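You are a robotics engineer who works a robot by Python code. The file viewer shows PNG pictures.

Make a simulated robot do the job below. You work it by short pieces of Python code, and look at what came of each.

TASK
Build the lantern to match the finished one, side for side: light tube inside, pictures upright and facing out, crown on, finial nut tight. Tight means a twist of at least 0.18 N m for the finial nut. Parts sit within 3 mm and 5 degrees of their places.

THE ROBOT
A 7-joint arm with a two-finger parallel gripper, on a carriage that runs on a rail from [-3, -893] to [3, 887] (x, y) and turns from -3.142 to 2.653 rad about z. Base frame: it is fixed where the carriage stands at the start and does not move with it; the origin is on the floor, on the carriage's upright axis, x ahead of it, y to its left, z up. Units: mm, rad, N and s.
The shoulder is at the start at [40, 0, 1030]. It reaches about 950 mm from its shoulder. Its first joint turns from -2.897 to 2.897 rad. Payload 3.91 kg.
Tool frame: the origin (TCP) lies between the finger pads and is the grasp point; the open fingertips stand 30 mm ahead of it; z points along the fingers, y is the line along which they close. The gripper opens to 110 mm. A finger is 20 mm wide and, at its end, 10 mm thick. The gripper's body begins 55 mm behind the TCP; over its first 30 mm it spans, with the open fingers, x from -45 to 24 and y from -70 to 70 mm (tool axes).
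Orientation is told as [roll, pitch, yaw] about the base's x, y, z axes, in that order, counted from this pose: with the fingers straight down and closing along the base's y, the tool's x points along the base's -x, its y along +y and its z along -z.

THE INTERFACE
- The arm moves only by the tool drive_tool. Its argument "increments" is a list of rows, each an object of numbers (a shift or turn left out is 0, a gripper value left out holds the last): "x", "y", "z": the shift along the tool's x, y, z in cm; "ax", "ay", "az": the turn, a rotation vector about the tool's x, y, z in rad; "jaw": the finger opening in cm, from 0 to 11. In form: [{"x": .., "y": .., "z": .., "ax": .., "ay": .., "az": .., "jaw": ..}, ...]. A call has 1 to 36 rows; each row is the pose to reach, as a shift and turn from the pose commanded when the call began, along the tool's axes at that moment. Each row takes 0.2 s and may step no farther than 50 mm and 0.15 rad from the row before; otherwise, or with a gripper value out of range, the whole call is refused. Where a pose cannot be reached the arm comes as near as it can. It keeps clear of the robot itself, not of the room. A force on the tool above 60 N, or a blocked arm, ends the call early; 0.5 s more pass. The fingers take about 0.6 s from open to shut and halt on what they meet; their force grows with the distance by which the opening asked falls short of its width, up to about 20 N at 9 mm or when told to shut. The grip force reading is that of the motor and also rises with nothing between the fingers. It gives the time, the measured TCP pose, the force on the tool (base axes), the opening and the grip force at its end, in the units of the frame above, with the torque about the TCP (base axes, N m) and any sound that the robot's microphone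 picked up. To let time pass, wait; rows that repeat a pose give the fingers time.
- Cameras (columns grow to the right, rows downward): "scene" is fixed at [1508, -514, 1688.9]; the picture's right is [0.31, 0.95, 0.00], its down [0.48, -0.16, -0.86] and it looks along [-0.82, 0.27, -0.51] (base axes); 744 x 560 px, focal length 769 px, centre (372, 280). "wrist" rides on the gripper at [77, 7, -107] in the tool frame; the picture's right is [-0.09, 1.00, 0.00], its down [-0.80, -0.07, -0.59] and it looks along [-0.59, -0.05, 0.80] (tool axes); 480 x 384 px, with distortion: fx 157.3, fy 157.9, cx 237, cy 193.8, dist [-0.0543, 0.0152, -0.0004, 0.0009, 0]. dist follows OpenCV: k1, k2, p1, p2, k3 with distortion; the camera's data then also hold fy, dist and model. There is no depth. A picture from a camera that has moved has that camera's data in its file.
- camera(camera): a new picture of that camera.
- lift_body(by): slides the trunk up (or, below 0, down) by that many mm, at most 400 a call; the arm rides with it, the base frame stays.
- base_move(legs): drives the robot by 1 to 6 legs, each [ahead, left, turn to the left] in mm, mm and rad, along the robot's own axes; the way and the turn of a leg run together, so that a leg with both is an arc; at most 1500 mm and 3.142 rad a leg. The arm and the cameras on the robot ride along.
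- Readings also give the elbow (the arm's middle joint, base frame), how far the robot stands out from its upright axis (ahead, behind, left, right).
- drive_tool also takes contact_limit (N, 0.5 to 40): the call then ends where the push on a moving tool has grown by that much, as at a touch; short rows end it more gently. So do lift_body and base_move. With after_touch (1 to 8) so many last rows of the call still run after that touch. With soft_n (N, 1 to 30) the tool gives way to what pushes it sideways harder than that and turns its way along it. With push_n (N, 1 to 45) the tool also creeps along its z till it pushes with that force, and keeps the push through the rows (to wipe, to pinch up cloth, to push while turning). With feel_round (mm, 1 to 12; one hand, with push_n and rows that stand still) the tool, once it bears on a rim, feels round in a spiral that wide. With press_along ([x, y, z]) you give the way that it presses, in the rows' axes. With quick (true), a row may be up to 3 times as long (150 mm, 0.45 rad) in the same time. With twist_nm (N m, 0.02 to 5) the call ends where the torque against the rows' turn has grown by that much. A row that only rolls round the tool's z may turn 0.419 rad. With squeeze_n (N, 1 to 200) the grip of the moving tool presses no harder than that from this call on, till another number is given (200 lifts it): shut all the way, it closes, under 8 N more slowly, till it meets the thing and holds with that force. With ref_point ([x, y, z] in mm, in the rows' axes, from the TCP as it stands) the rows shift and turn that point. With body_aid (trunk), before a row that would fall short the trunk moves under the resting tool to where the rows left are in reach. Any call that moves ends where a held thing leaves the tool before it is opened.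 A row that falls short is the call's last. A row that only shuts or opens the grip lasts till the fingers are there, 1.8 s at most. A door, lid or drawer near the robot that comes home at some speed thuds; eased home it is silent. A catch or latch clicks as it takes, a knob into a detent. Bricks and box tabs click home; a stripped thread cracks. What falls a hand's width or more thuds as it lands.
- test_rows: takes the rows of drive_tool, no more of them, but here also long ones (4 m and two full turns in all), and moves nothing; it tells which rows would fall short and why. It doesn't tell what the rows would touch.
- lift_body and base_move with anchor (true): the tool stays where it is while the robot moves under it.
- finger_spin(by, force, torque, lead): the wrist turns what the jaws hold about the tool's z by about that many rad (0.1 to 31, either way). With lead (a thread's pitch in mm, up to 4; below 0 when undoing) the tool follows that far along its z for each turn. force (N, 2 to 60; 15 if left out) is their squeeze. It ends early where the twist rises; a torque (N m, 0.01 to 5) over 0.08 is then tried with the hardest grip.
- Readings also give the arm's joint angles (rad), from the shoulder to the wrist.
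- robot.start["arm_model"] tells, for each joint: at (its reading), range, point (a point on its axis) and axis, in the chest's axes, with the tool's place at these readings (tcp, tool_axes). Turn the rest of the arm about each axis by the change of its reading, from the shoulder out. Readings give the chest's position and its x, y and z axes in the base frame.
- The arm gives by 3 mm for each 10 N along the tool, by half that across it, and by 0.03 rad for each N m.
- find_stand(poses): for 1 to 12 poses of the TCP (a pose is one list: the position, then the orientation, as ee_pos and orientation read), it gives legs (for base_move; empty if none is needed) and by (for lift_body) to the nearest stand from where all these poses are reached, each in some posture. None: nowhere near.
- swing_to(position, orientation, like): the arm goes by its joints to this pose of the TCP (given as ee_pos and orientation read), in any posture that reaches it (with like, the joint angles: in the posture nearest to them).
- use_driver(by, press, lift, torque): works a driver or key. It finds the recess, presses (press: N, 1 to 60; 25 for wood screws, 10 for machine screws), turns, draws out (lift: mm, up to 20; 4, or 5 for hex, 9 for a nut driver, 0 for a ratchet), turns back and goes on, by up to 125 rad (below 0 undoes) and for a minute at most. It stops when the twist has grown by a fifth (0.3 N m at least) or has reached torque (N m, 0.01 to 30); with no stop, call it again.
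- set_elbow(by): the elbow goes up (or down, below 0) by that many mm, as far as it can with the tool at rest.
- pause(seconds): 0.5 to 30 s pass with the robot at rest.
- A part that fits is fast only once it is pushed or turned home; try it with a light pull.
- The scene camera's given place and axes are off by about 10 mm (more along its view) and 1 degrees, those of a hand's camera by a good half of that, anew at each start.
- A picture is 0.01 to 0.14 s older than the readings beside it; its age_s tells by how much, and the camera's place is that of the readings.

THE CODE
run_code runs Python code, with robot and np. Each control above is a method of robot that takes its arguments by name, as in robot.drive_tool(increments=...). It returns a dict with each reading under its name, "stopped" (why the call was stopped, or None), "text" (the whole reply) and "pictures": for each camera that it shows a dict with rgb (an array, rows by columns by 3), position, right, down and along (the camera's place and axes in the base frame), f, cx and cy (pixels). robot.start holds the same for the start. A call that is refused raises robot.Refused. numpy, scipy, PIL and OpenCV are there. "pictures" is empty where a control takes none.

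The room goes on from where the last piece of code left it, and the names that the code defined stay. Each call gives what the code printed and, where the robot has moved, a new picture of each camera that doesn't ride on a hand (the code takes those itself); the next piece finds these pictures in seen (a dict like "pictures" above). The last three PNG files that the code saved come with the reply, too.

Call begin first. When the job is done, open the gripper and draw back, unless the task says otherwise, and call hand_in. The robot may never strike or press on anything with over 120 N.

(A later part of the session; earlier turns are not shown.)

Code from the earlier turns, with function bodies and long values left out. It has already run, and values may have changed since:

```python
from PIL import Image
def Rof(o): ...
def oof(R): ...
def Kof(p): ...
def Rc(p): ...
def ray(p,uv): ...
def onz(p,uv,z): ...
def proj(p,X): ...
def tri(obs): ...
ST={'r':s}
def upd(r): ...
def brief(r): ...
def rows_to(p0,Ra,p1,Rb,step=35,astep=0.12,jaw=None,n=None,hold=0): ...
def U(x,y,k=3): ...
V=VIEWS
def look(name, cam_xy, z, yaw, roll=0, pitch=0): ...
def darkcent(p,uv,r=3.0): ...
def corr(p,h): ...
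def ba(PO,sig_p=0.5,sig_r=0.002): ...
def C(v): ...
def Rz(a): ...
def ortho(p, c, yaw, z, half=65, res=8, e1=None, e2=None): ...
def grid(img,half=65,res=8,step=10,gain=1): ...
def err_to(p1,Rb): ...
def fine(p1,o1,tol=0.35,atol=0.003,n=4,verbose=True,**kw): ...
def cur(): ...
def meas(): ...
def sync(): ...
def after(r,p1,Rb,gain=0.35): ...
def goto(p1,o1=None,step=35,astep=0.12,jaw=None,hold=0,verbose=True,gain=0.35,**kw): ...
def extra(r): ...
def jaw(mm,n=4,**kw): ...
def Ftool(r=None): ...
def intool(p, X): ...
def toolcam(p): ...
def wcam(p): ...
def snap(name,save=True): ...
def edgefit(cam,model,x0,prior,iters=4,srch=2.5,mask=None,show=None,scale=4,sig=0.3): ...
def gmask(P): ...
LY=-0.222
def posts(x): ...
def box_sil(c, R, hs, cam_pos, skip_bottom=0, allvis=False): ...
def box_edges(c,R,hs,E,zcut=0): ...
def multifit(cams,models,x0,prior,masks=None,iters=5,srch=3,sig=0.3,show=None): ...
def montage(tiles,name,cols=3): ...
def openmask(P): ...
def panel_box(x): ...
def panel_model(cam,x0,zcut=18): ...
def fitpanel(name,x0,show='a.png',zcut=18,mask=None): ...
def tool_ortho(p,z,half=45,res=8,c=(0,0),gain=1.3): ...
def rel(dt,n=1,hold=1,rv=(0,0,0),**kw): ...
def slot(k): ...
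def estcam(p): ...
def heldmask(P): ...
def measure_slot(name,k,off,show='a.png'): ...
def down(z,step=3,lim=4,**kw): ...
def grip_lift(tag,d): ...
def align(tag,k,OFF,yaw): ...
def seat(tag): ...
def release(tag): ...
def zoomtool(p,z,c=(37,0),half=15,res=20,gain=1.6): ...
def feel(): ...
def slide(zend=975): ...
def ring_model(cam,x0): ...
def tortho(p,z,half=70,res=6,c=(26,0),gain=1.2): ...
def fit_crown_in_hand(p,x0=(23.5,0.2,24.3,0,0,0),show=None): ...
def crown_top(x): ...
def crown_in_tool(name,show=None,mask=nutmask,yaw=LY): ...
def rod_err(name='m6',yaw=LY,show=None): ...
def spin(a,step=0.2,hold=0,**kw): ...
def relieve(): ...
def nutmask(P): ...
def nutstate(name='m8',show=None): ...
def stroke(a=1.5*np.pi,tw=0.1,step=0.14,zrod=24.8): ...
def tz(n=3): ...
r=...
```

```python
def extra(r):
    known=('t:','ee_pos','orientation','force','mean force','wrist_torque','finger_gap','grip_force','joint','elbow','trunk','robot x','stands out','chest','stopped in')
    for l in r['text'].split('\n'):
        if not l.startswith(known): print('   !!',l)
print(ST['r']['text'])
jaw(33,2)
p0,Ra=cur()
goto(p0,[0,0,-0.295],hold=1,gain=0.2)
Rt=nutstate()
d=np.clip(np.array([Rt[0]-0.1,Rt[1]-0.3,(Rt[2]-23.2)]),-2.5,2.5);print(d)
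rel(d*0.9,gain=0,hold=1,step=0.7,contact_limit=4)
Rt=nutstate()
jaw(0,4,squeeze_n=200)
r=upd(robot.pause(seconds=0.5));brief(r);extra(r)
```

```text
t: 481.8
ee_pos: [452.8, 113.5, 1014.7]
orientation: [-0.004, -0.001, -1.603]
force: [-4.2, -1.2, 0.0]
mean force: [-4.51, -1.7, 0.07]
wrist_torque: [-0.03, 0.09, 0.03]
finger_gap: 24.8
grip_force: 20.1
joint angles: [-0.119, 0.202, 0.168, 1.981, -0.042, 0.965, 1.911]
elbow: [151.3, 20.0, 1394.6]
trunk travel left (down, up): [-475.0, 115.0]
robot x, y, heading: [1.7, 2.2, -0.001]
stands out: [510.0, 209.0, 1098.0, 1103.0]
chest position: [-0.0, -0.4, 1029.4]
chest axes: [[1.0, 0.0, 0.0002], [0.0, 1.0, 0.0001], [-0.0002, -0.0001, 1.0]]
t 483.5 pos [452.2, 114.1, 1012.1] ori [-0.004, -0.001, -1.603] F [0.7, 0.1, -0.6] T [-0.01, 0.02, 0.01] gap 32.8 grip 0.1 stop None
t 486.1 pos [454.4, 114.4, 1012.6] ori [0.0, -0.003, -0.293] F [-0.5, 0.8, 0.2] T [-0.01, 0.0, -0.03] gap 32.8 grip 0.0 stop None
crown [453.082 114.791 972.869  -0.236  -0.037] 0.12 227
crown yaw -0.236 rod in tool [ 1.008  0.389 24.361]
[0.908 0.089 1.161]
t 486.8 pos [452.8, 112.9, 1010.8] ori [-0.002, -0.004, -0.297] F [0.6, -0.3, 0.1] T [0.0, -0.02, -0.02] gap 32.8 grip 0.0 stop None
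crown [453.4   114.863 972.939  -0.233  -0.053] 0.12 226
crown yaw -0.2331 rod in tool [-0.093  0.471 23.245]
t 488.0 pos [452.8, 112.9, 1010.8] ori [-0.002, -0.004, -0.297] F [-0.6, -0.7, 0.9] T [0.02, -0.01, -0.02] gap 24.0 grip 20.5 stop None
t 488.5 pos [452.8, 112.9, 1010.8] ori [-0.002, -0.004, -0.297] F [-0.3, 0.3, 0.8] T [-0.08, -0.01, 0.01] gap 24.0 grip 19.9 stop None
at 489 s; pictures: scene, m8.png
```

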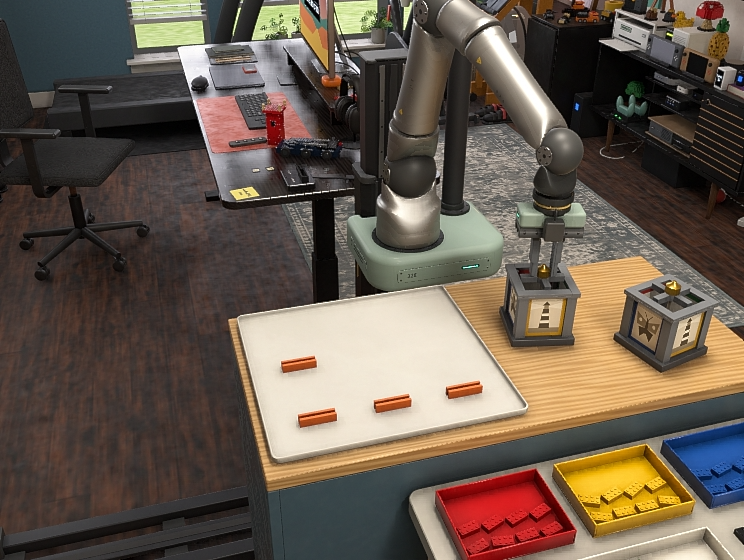

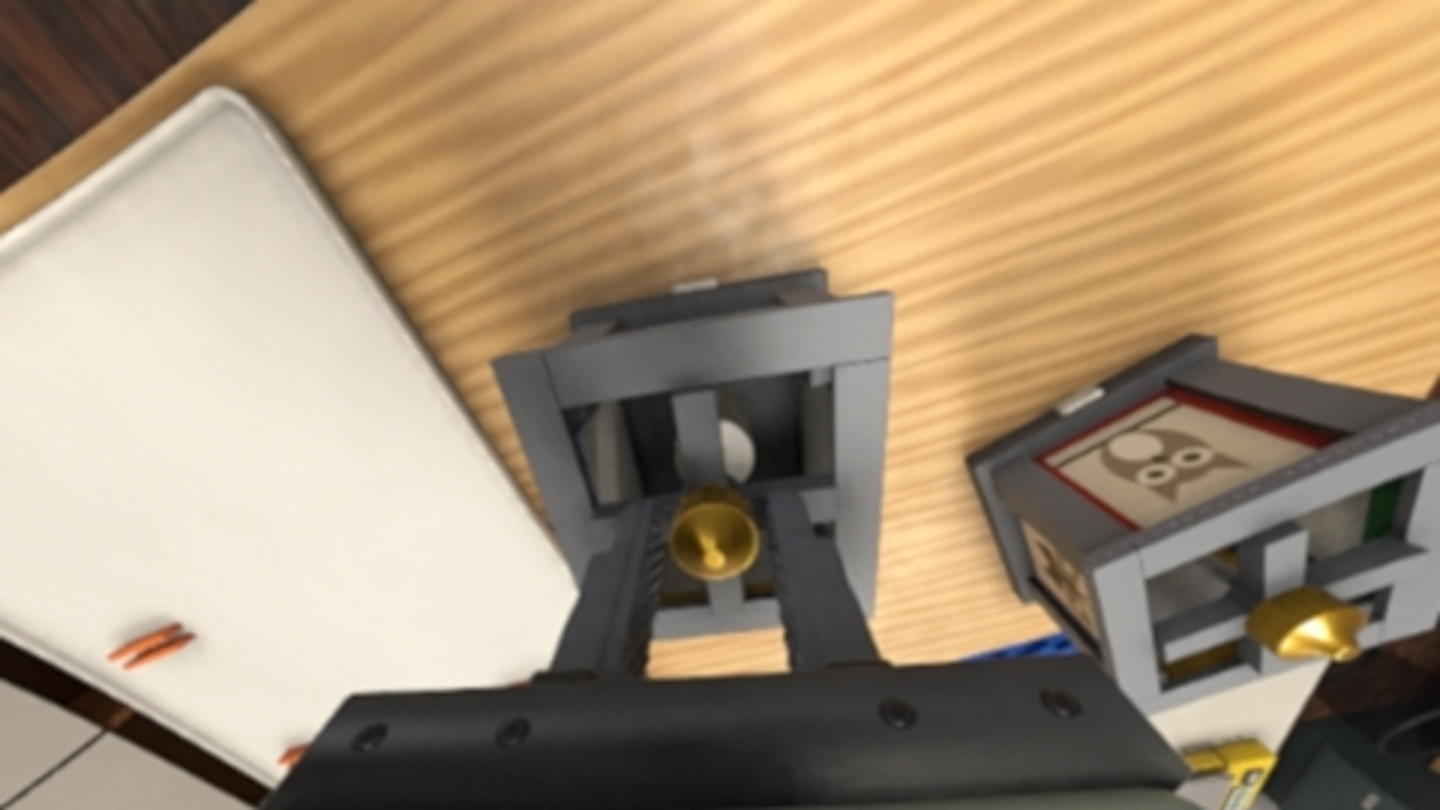

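```python
r=spin(0.6,step=0.05,twist_nm=0.24)
print(r['text'])
for i in range(3):
    r=upd(robot.pause(seconds=0.5));print(r['wrist_torque'],r['finger_gap'],r['orientation'])
```

```text
t 489.4 pos [452.8, 112.9, 1010.8] ori [-0.001, -0.004, -0.326] F [-0.2, -0.2, 0.0] T [0.03, -0.02, -0.11] gap 24.0 grip 20.2 stop stopped in row 2: the torque grew by the amount asked; the commanded pose is now the measured one
t: 489.4
ee_pos: [452.8, 112.9, 1010.8]
orientation: [-0.001, -0.004, -0.326]
force: [-0.2, -0.2, 0.0]
wrist_torque: [0.03, -0.02, -0.11]
finger_gap: 24.0
grip_force: 20.2
joint angles: [0.005, 0.209, 0.311, 1.99, -0.08, 0.953, 0.674]
elbow: [151.2, 11.7, 1393.3]
joints allow a turn about the tool's z of: [2.443, -4.712]
trunk travel left (down, up): [-475.0, 115.0]
robot x, y, heading: [1.7, 2.2, -0.001]
stands out: [507.0, 209.0, 1098.0, 1103.0]
chest position: [0.2, -0.3, 1029.4]
chest axes: [[1.0, 0.0, 0.0], [0.0, 1.0, 0.0], [0.0, 0.0, 1.0]]
stopped in row 2: the torque grew by the amount asked; the commanded pose is now the measured one
[0.0, 0.04, -0.1] 24.0 [0.001, -0.003, -0.325]
[0.03, -0.04, -0.07] 24.0 [-0.001, -0.003, -0.324]
[-0.06, 0.04, -0.06] 24.0 [-0.001, -0.003, -0.324]
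at 491 s; pictures: scene
```

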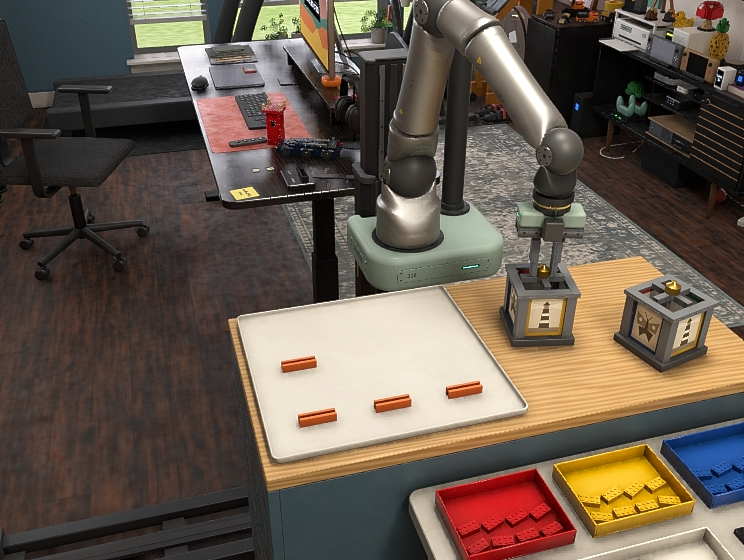

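```python
jaw(31,2);jaw(0,4)
b=[upd(robot.pause(seconds=0.5))['wrist_torque'][2] for i in range(4)];print('baseline',b,ST['r']['orientation'])
r=spin(0.4,step=0.0125,twist_nm=0.27)
for i in range(2):
    r=upd(robot.pause(seconds=0.5));print(r['wrist_torque'],r['finger_gap'],r['orientation']);extra(r)
```

```text
t 491.6 pos [452.8, 112.9, 1010.9] ori [-0.001, -0.003, -0.324] F [-0.3, 0.0, -0.7] T [0.04, -0.02, -0.04] gap 30.7 grip 0.1 stop None
t 492.8 pos [452.8, 112.9, 1010.9] ori [-0.001, -0.003, -0.324] F [-0.3, 0.1, 0.4] T [0.01, 0.01, 0.0] gap 24.0 grip 20.2 stop None
baseline [0.03, 0.0, 0.02, 0.0] [-0.001, -0.003, -0.324]
t 495.9 pos [452.8, 112.9, 1010.9] ori [-0.001, -0.004, -0.335] F [-0.2, 0.3, -0.3] T [-0.01, -0.03, -0.07] gap 24.0 grip 19.1 stop stopped in row 3: the torque grew by the amount asked; the commanded pose is now the measured one
[0.06, -0.04, -0.06] 24.0 [-0.001, -0.004, -0.334]
[0.02, -0.01, -0.09] 24.0 [-0.001, -0.004, -0.334]
at 497 s; pictures: scene
```

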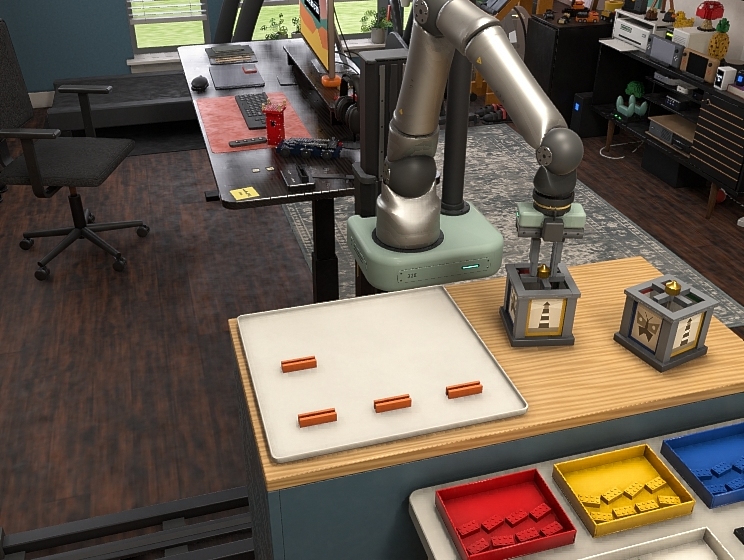

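```python
sync()
jaw(40,3)
r=rel([0,0,-35],step=5,contact_limit=4); assert not r['stopped']
r=goto([453,114,1085],[0,0,-0.22],jaw=110)
look('z1',(380,215),1075,0.0)
look('z2',(500,215),1075,0.0)
look('z3',(500,290),1075,-np.pi/2)
```

```text
t 497.8 pos [452.8, 112.9, 1010.9] ori [-0.001, -0.004, -0.334] F [0.2, -0.6, 0.0] T [0.01, 0.01, 0.0] gap 39.5 grip 0.1 stop None
t 499.9 pos [452.9, 113.3, 1046.4] ori [-0.001, -0.002, -0.334] F [0.1, -0.2, -0.3] T [-0.03, 0.02, -0.01] gap 39.5 grip 0.1 stop None
t 500.7 pos [451.8, 113.9, 1086.2] ori [0.0, -0.004, -0.221] F [-0.2, -0.3, -0.3] T [0.0, 0.0, 0.01] gap 109.8 grip 0.0 stop None
t 501.7 pos [457.5, 208.8, 1073.4] ori [-0.003, 0.002, 0.0] F [-0.4, -0.1, 0.3] T [-0.01, -0.04, -0.01] gap 109.8 grip 0.2 stop None
t 503.0 pos [576.6, 208.3, 1075.2] ori [-0.003, 0.002, 0.0] F [0.4, 0.0, -0.3] T [0.02, 0.02, -0.02] gap 109.8 grip 0.0 stop None
t 506.4 pos [491.9, 213.4, 1077.1] ori [0.004, 0.001, -1.574] F [-1.0, 0.6, 0.7] T [0.03, -0.02, -0.02] gap 109.8 grip 0.0 stop None
at 506 s; pictures: scene, z1.png, z2.png, z3.png
```

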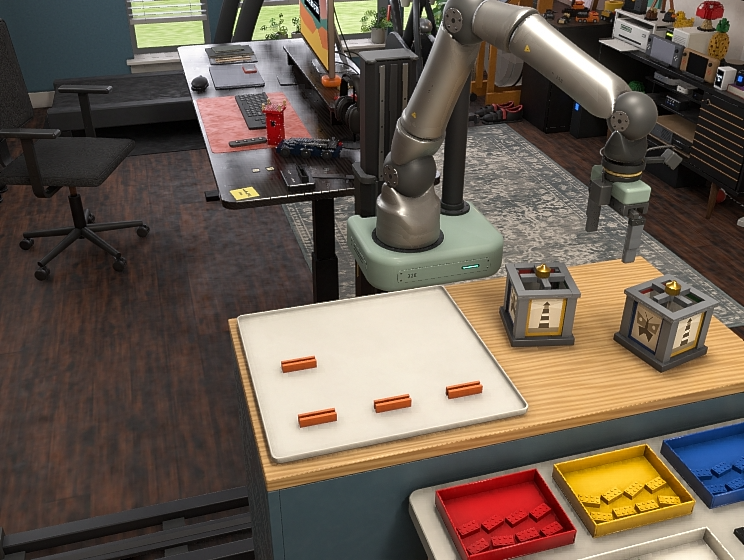

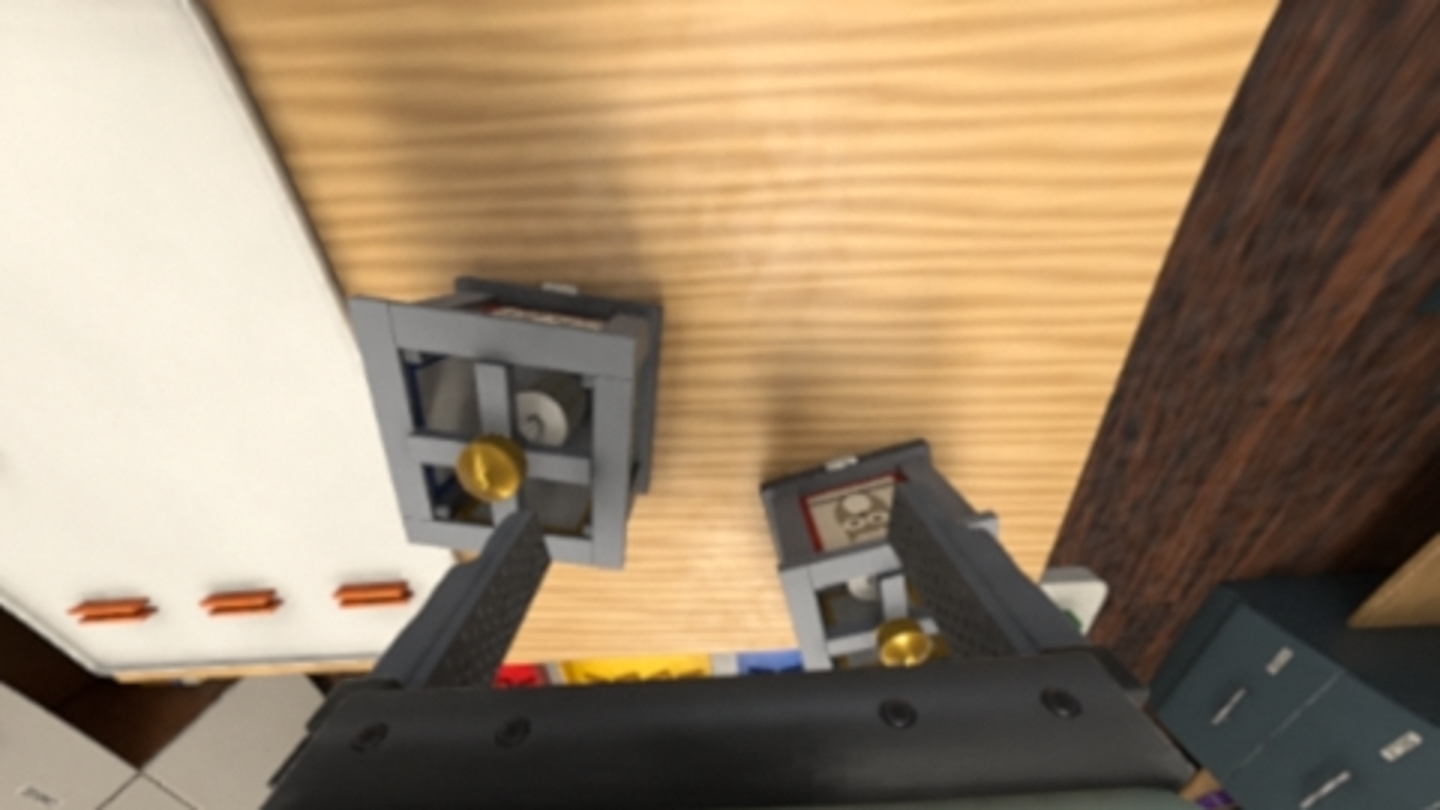

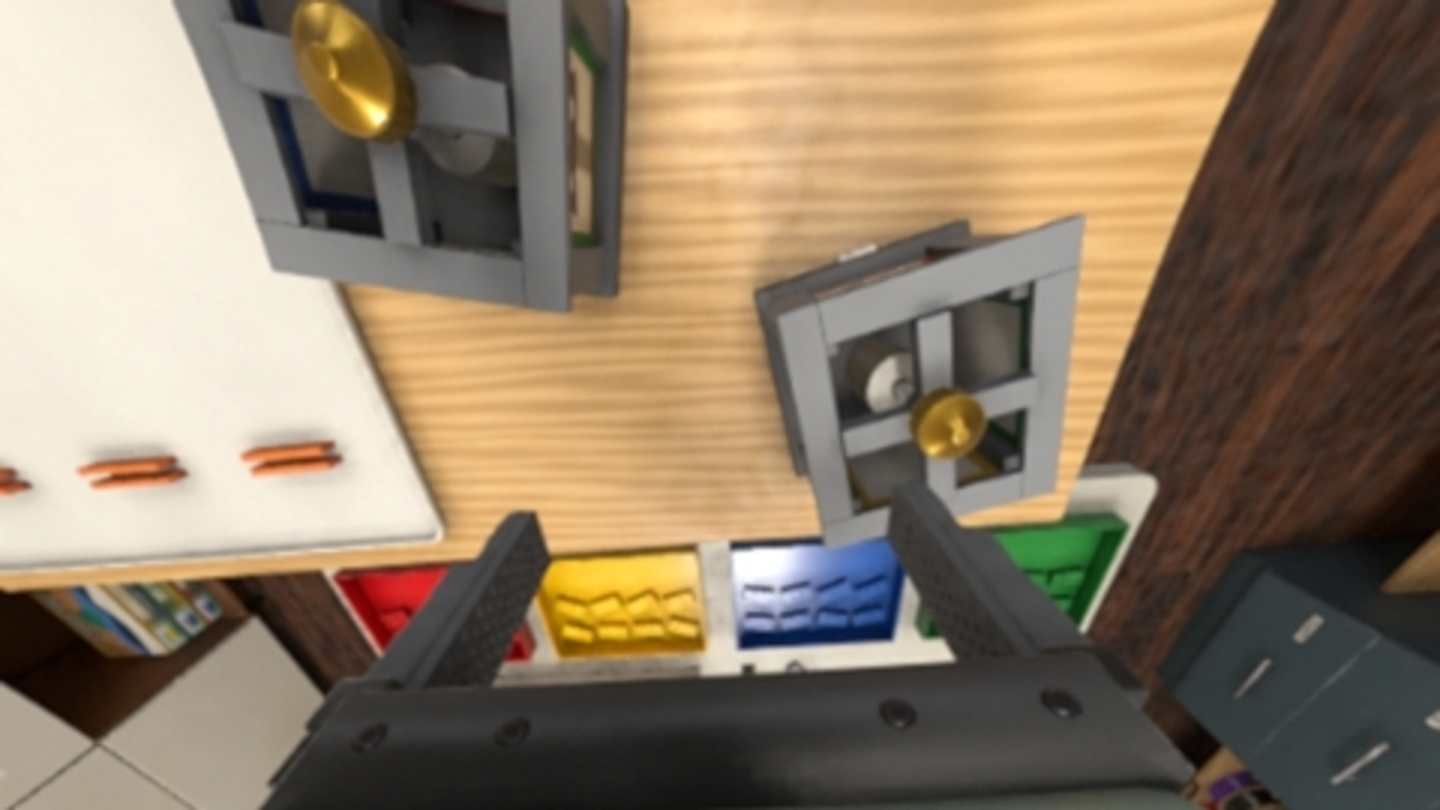

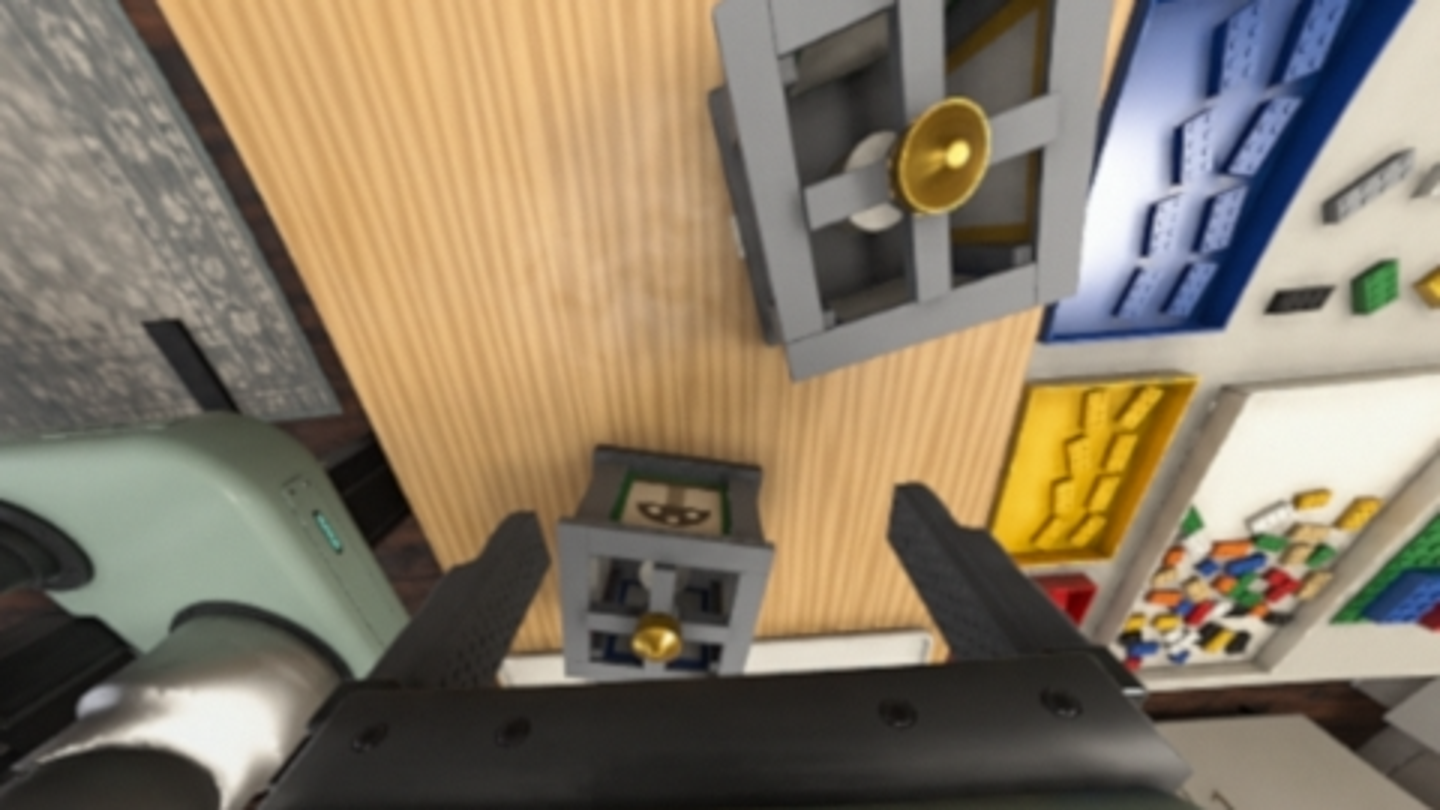

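```python
FC=np.array([570.3,304.3]);FY=0.222;MC=np.array([453.2,114.3]);MY=-0.228
goto([560,180,1085],[0,0,-0.4])
look('q1',FC+(Rz(FY)@[-45,-150,0])[:2],1055,FY)
goto([520,40,1085],[0,0,0])
look('q2',MC+(Rz(MY)@[-45,-150,0])[:2],1055,MY)
tiles=[];tiles2=[]
for v,Cc,Y in(('q1',FC,FY),('q2',MC,MY)):
    c=wcam(V[v]);x0=[*Cc,972.3,Y,112.1,8.2]
    xk,rs=multifit([c],[ring_model(c,x0)],x0,[3,3,2,.03,.05,.1],masks=[openmask],srch=2.5);print(xk,rs)
    # vertical plane through the rod, facing the camera
    n=c['position'][:2]-xk[:2];n/=np.linalg.norm(n);e2=np.array([-n[1],n[0],0])
    tiles.append(grid(ortho(c,xk[:2],0,xk[2]+15,35,10,e1=np.array([0,0,-1.]),e2=e2),35,10,5))
    R=Rz(xk[3]); pc=xk[:3]+R@[0,-47,0]
    tiles2.append(grid(ortho(c,pc[:2],0,xk[2]-50,70,5,e1=np.array([0,0,-1.]),e2=R[:,0]),70,5,10))
montage(tiles+tiles2,'b.png',2)
```

```text
t 508.9 pos [559.9, 180.4, 1084.1] ori [0.001, 0.003, -0.392] F [0.6, 1.1, 0.8] T [0.02, 0.0, 0.04] gap 109.8 grip 0.0 stop None
t 510.6 pos [636.4, 158.0, 1054.4] ori [0.005, 0.002, 0.22] F [0.4, 1.1, -0.2] T [-0.01, -0.02, 0.01] gap 109.8 grip 0.1 stop None
t 512.1 pos [520.1, 40.0, 1084.9] ori [-0.003, 0.0, 0.006] F [0.0, 0.5, 0.9] T [-0.01, 0.0, 0.0] gap 109.8 grip 0.0 stop None
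t 513.4 pos [447.6, -45.5, 1054.5] ori [0.001, -0.003, -0.229] F [0.3, -0.8, 0.4] T [-0.04, 0.03, 0.01] gap 109.8 grip 0.0 stop None
[569.363 303.849 972.279   0.225 112.1     8.229] [0.13]
[452.9   114.656 971.356  -0.231 112.098   8.264] [0.13]
at 513 s; pictures: scene, q1.png, q2.png, b.png
```

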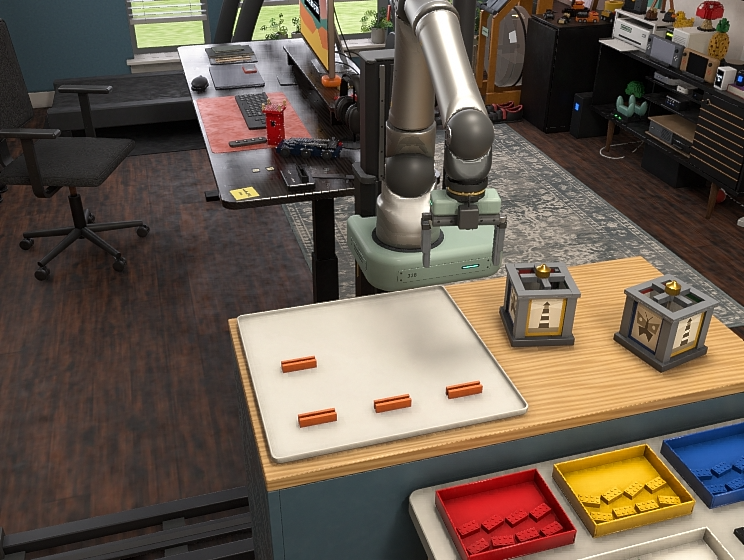

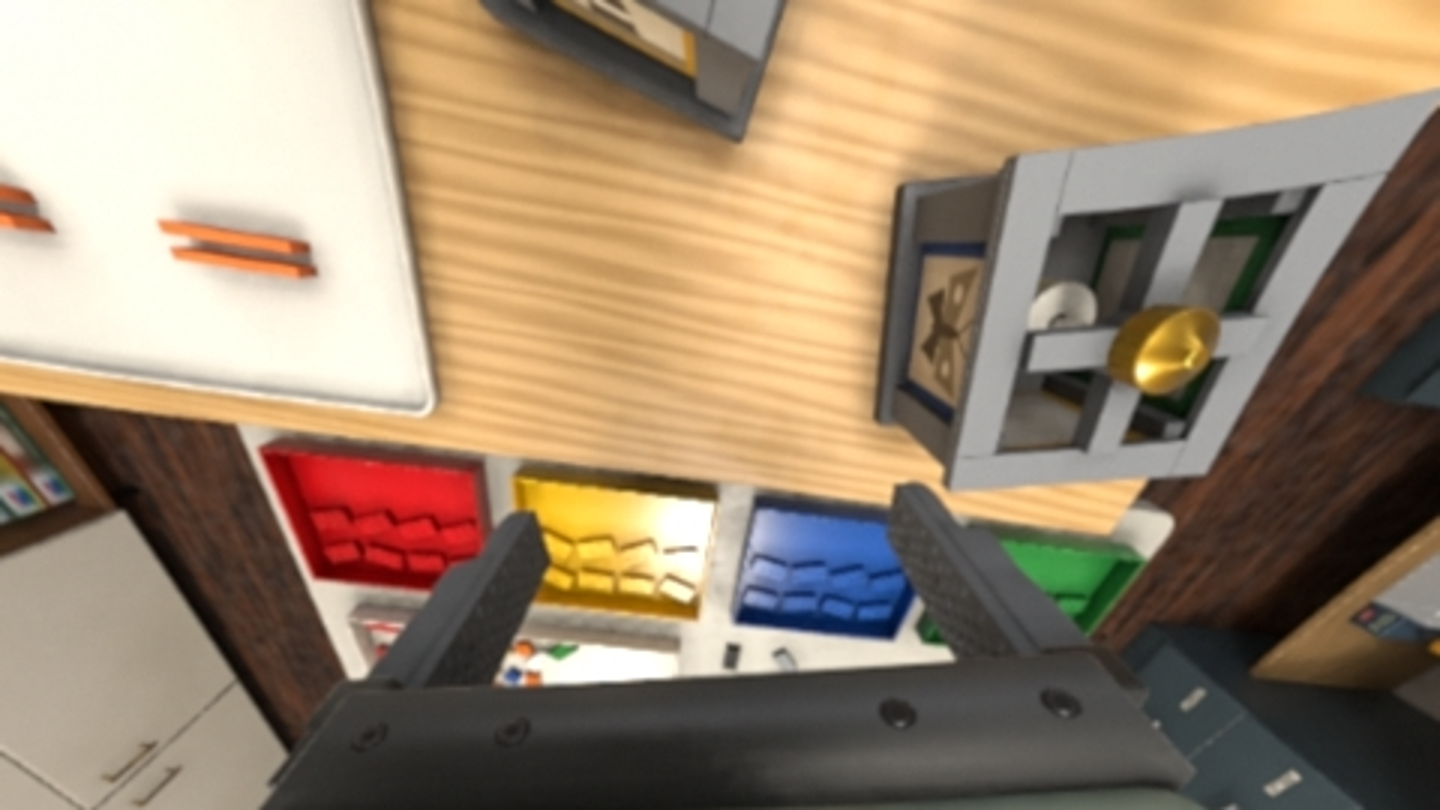

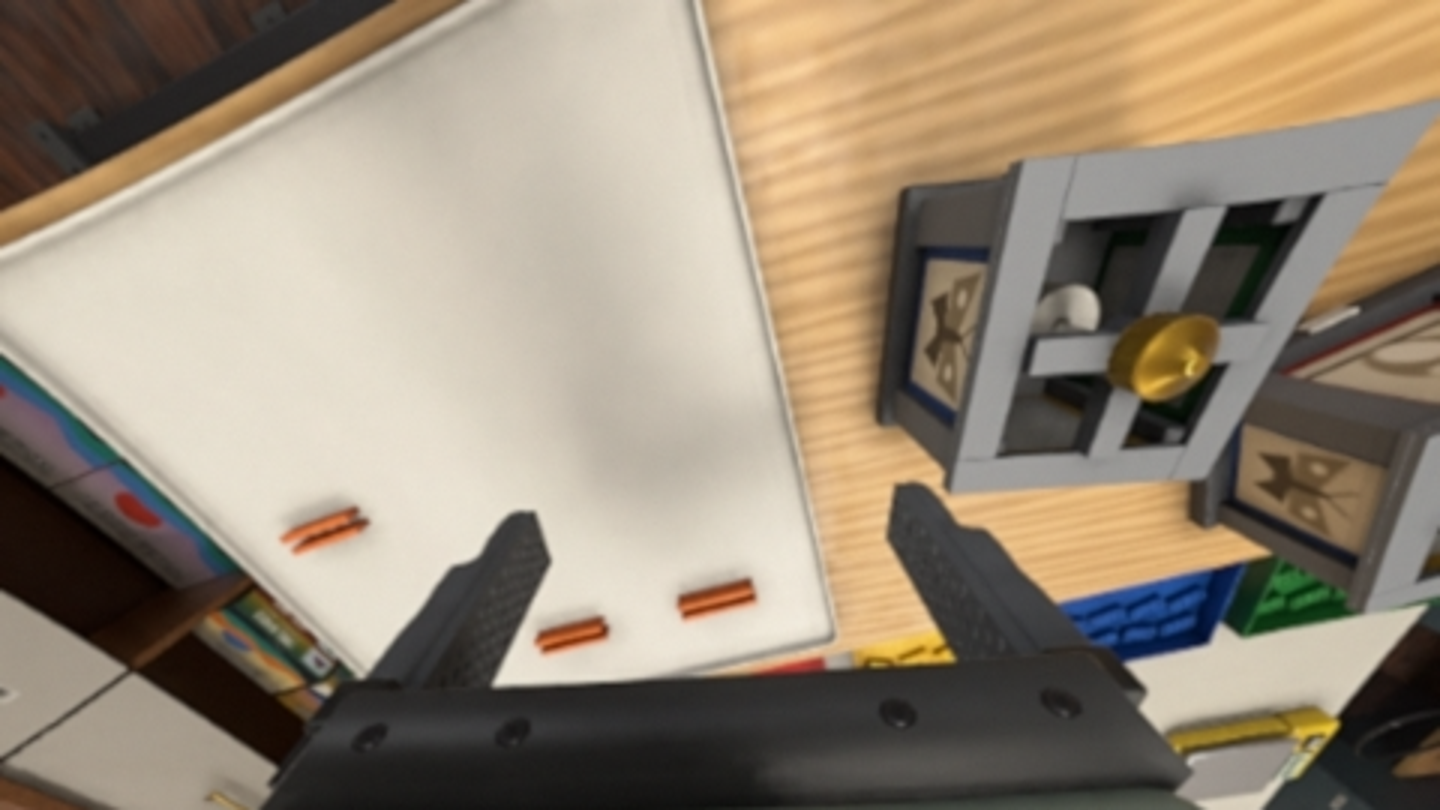

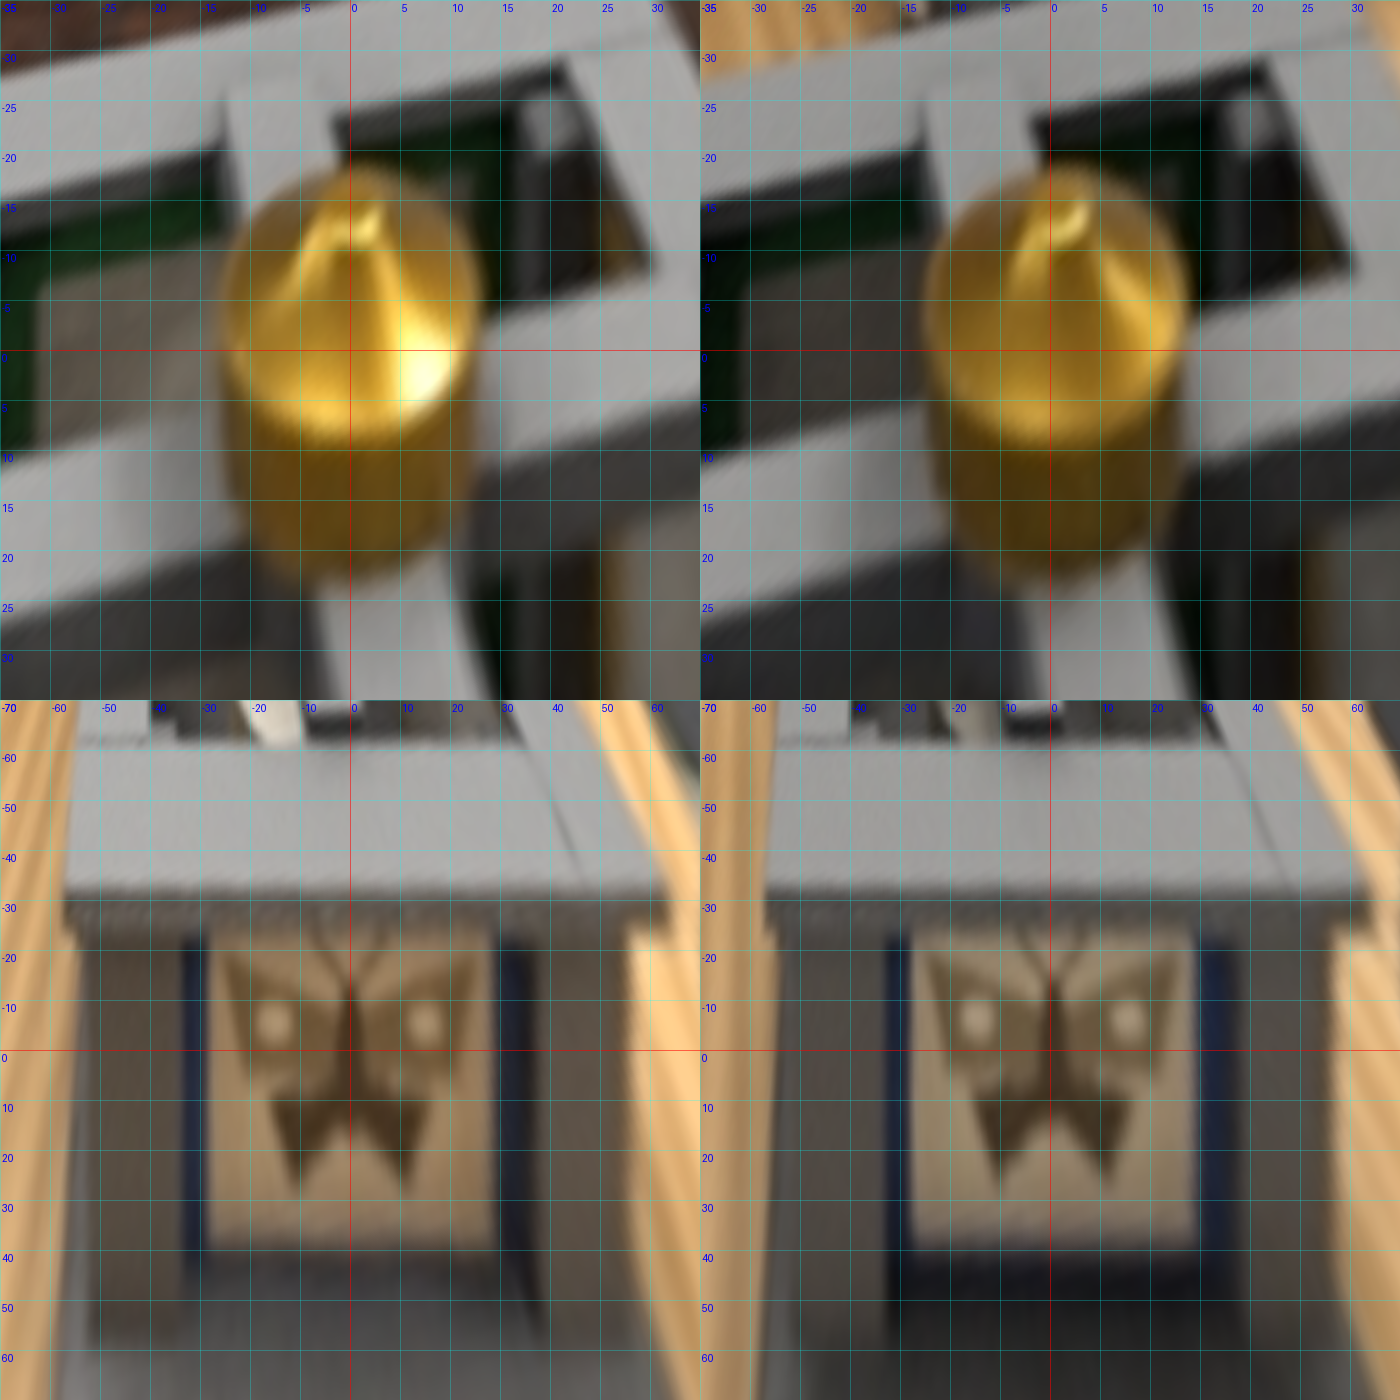

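```python
goto([420,-80,1150],[0,0,0])
goto([320,-330,1185],[0,0,0],jaw=110,hold=2)
sc=robot.camera(camera='scene')['pictures']['scene']
Image.fromarray(sc['rgb']).crop((480,240,744,400)).resize((1320,800),Image.LANCZOS).save('a.png')
```

```text
t 514.6 pos [420.6, -80.8, 1150.1] ori [0.004, -0.002, -0.005] F [0.1, -0.1, 0.9] T [-0.02, 0.02, 0.03] gap 109.8 grip 0.1 stop None
t 516.6 pos [320.2, -329.6, 1185.2] ori [-0.002, 0.0, -0.002] F [-0.6, -0.3, 0.3] T [0.02, 0.0, 0.01] gap 109.8 grip 0.1 stop None
at 517 s; pictures: scene, a.png
```

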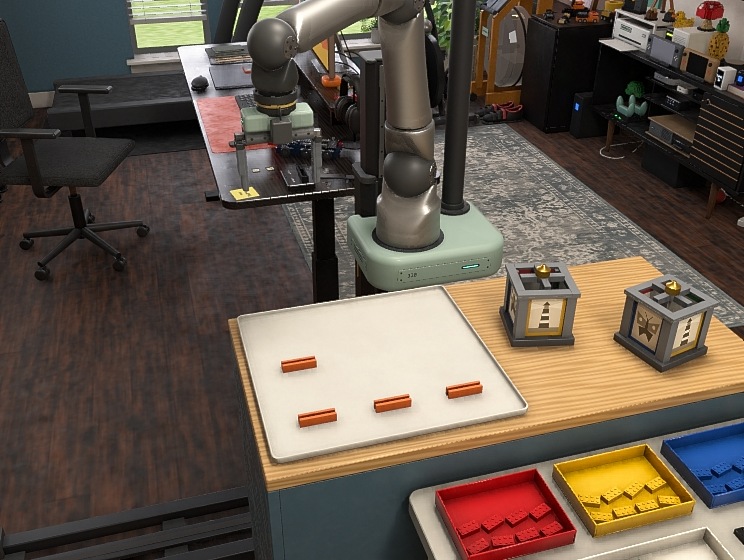

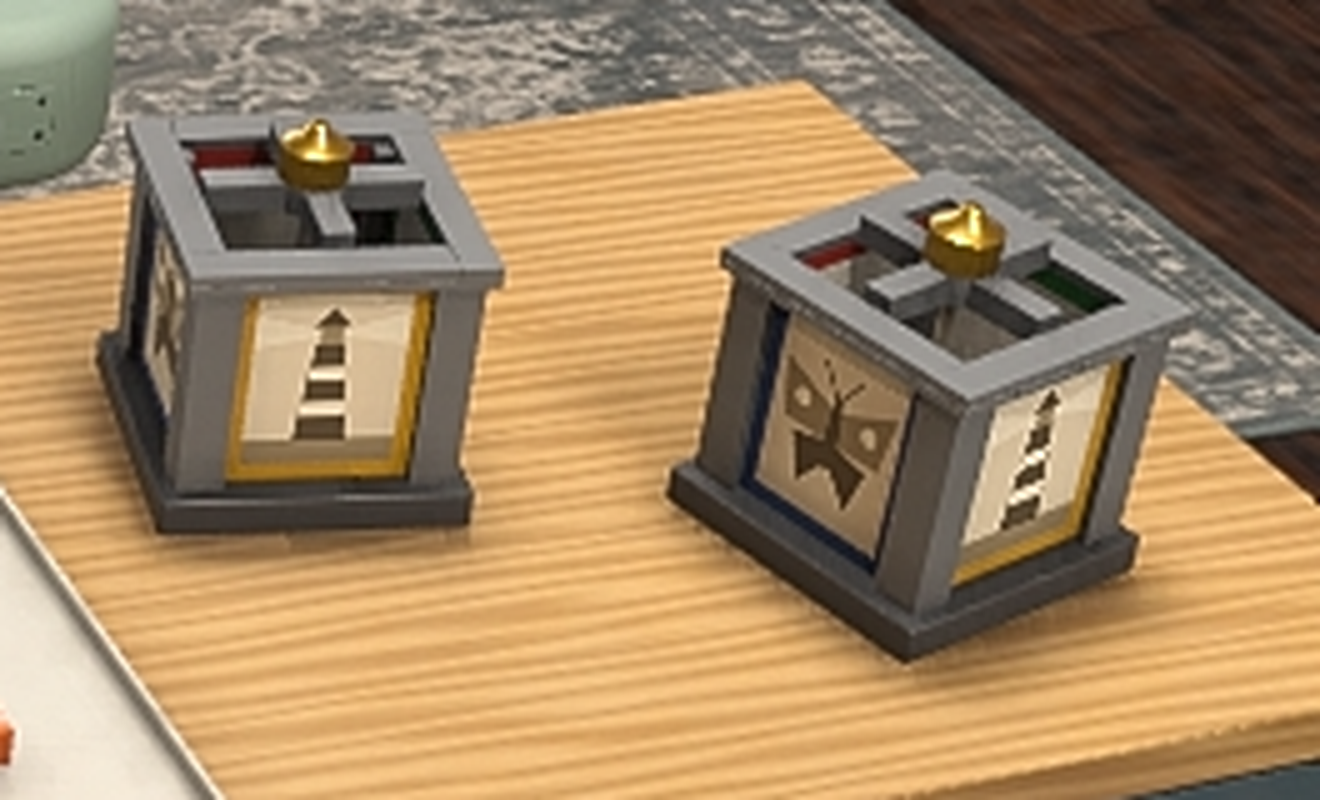

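Request:
hand_in()

```text
Handed in.
```

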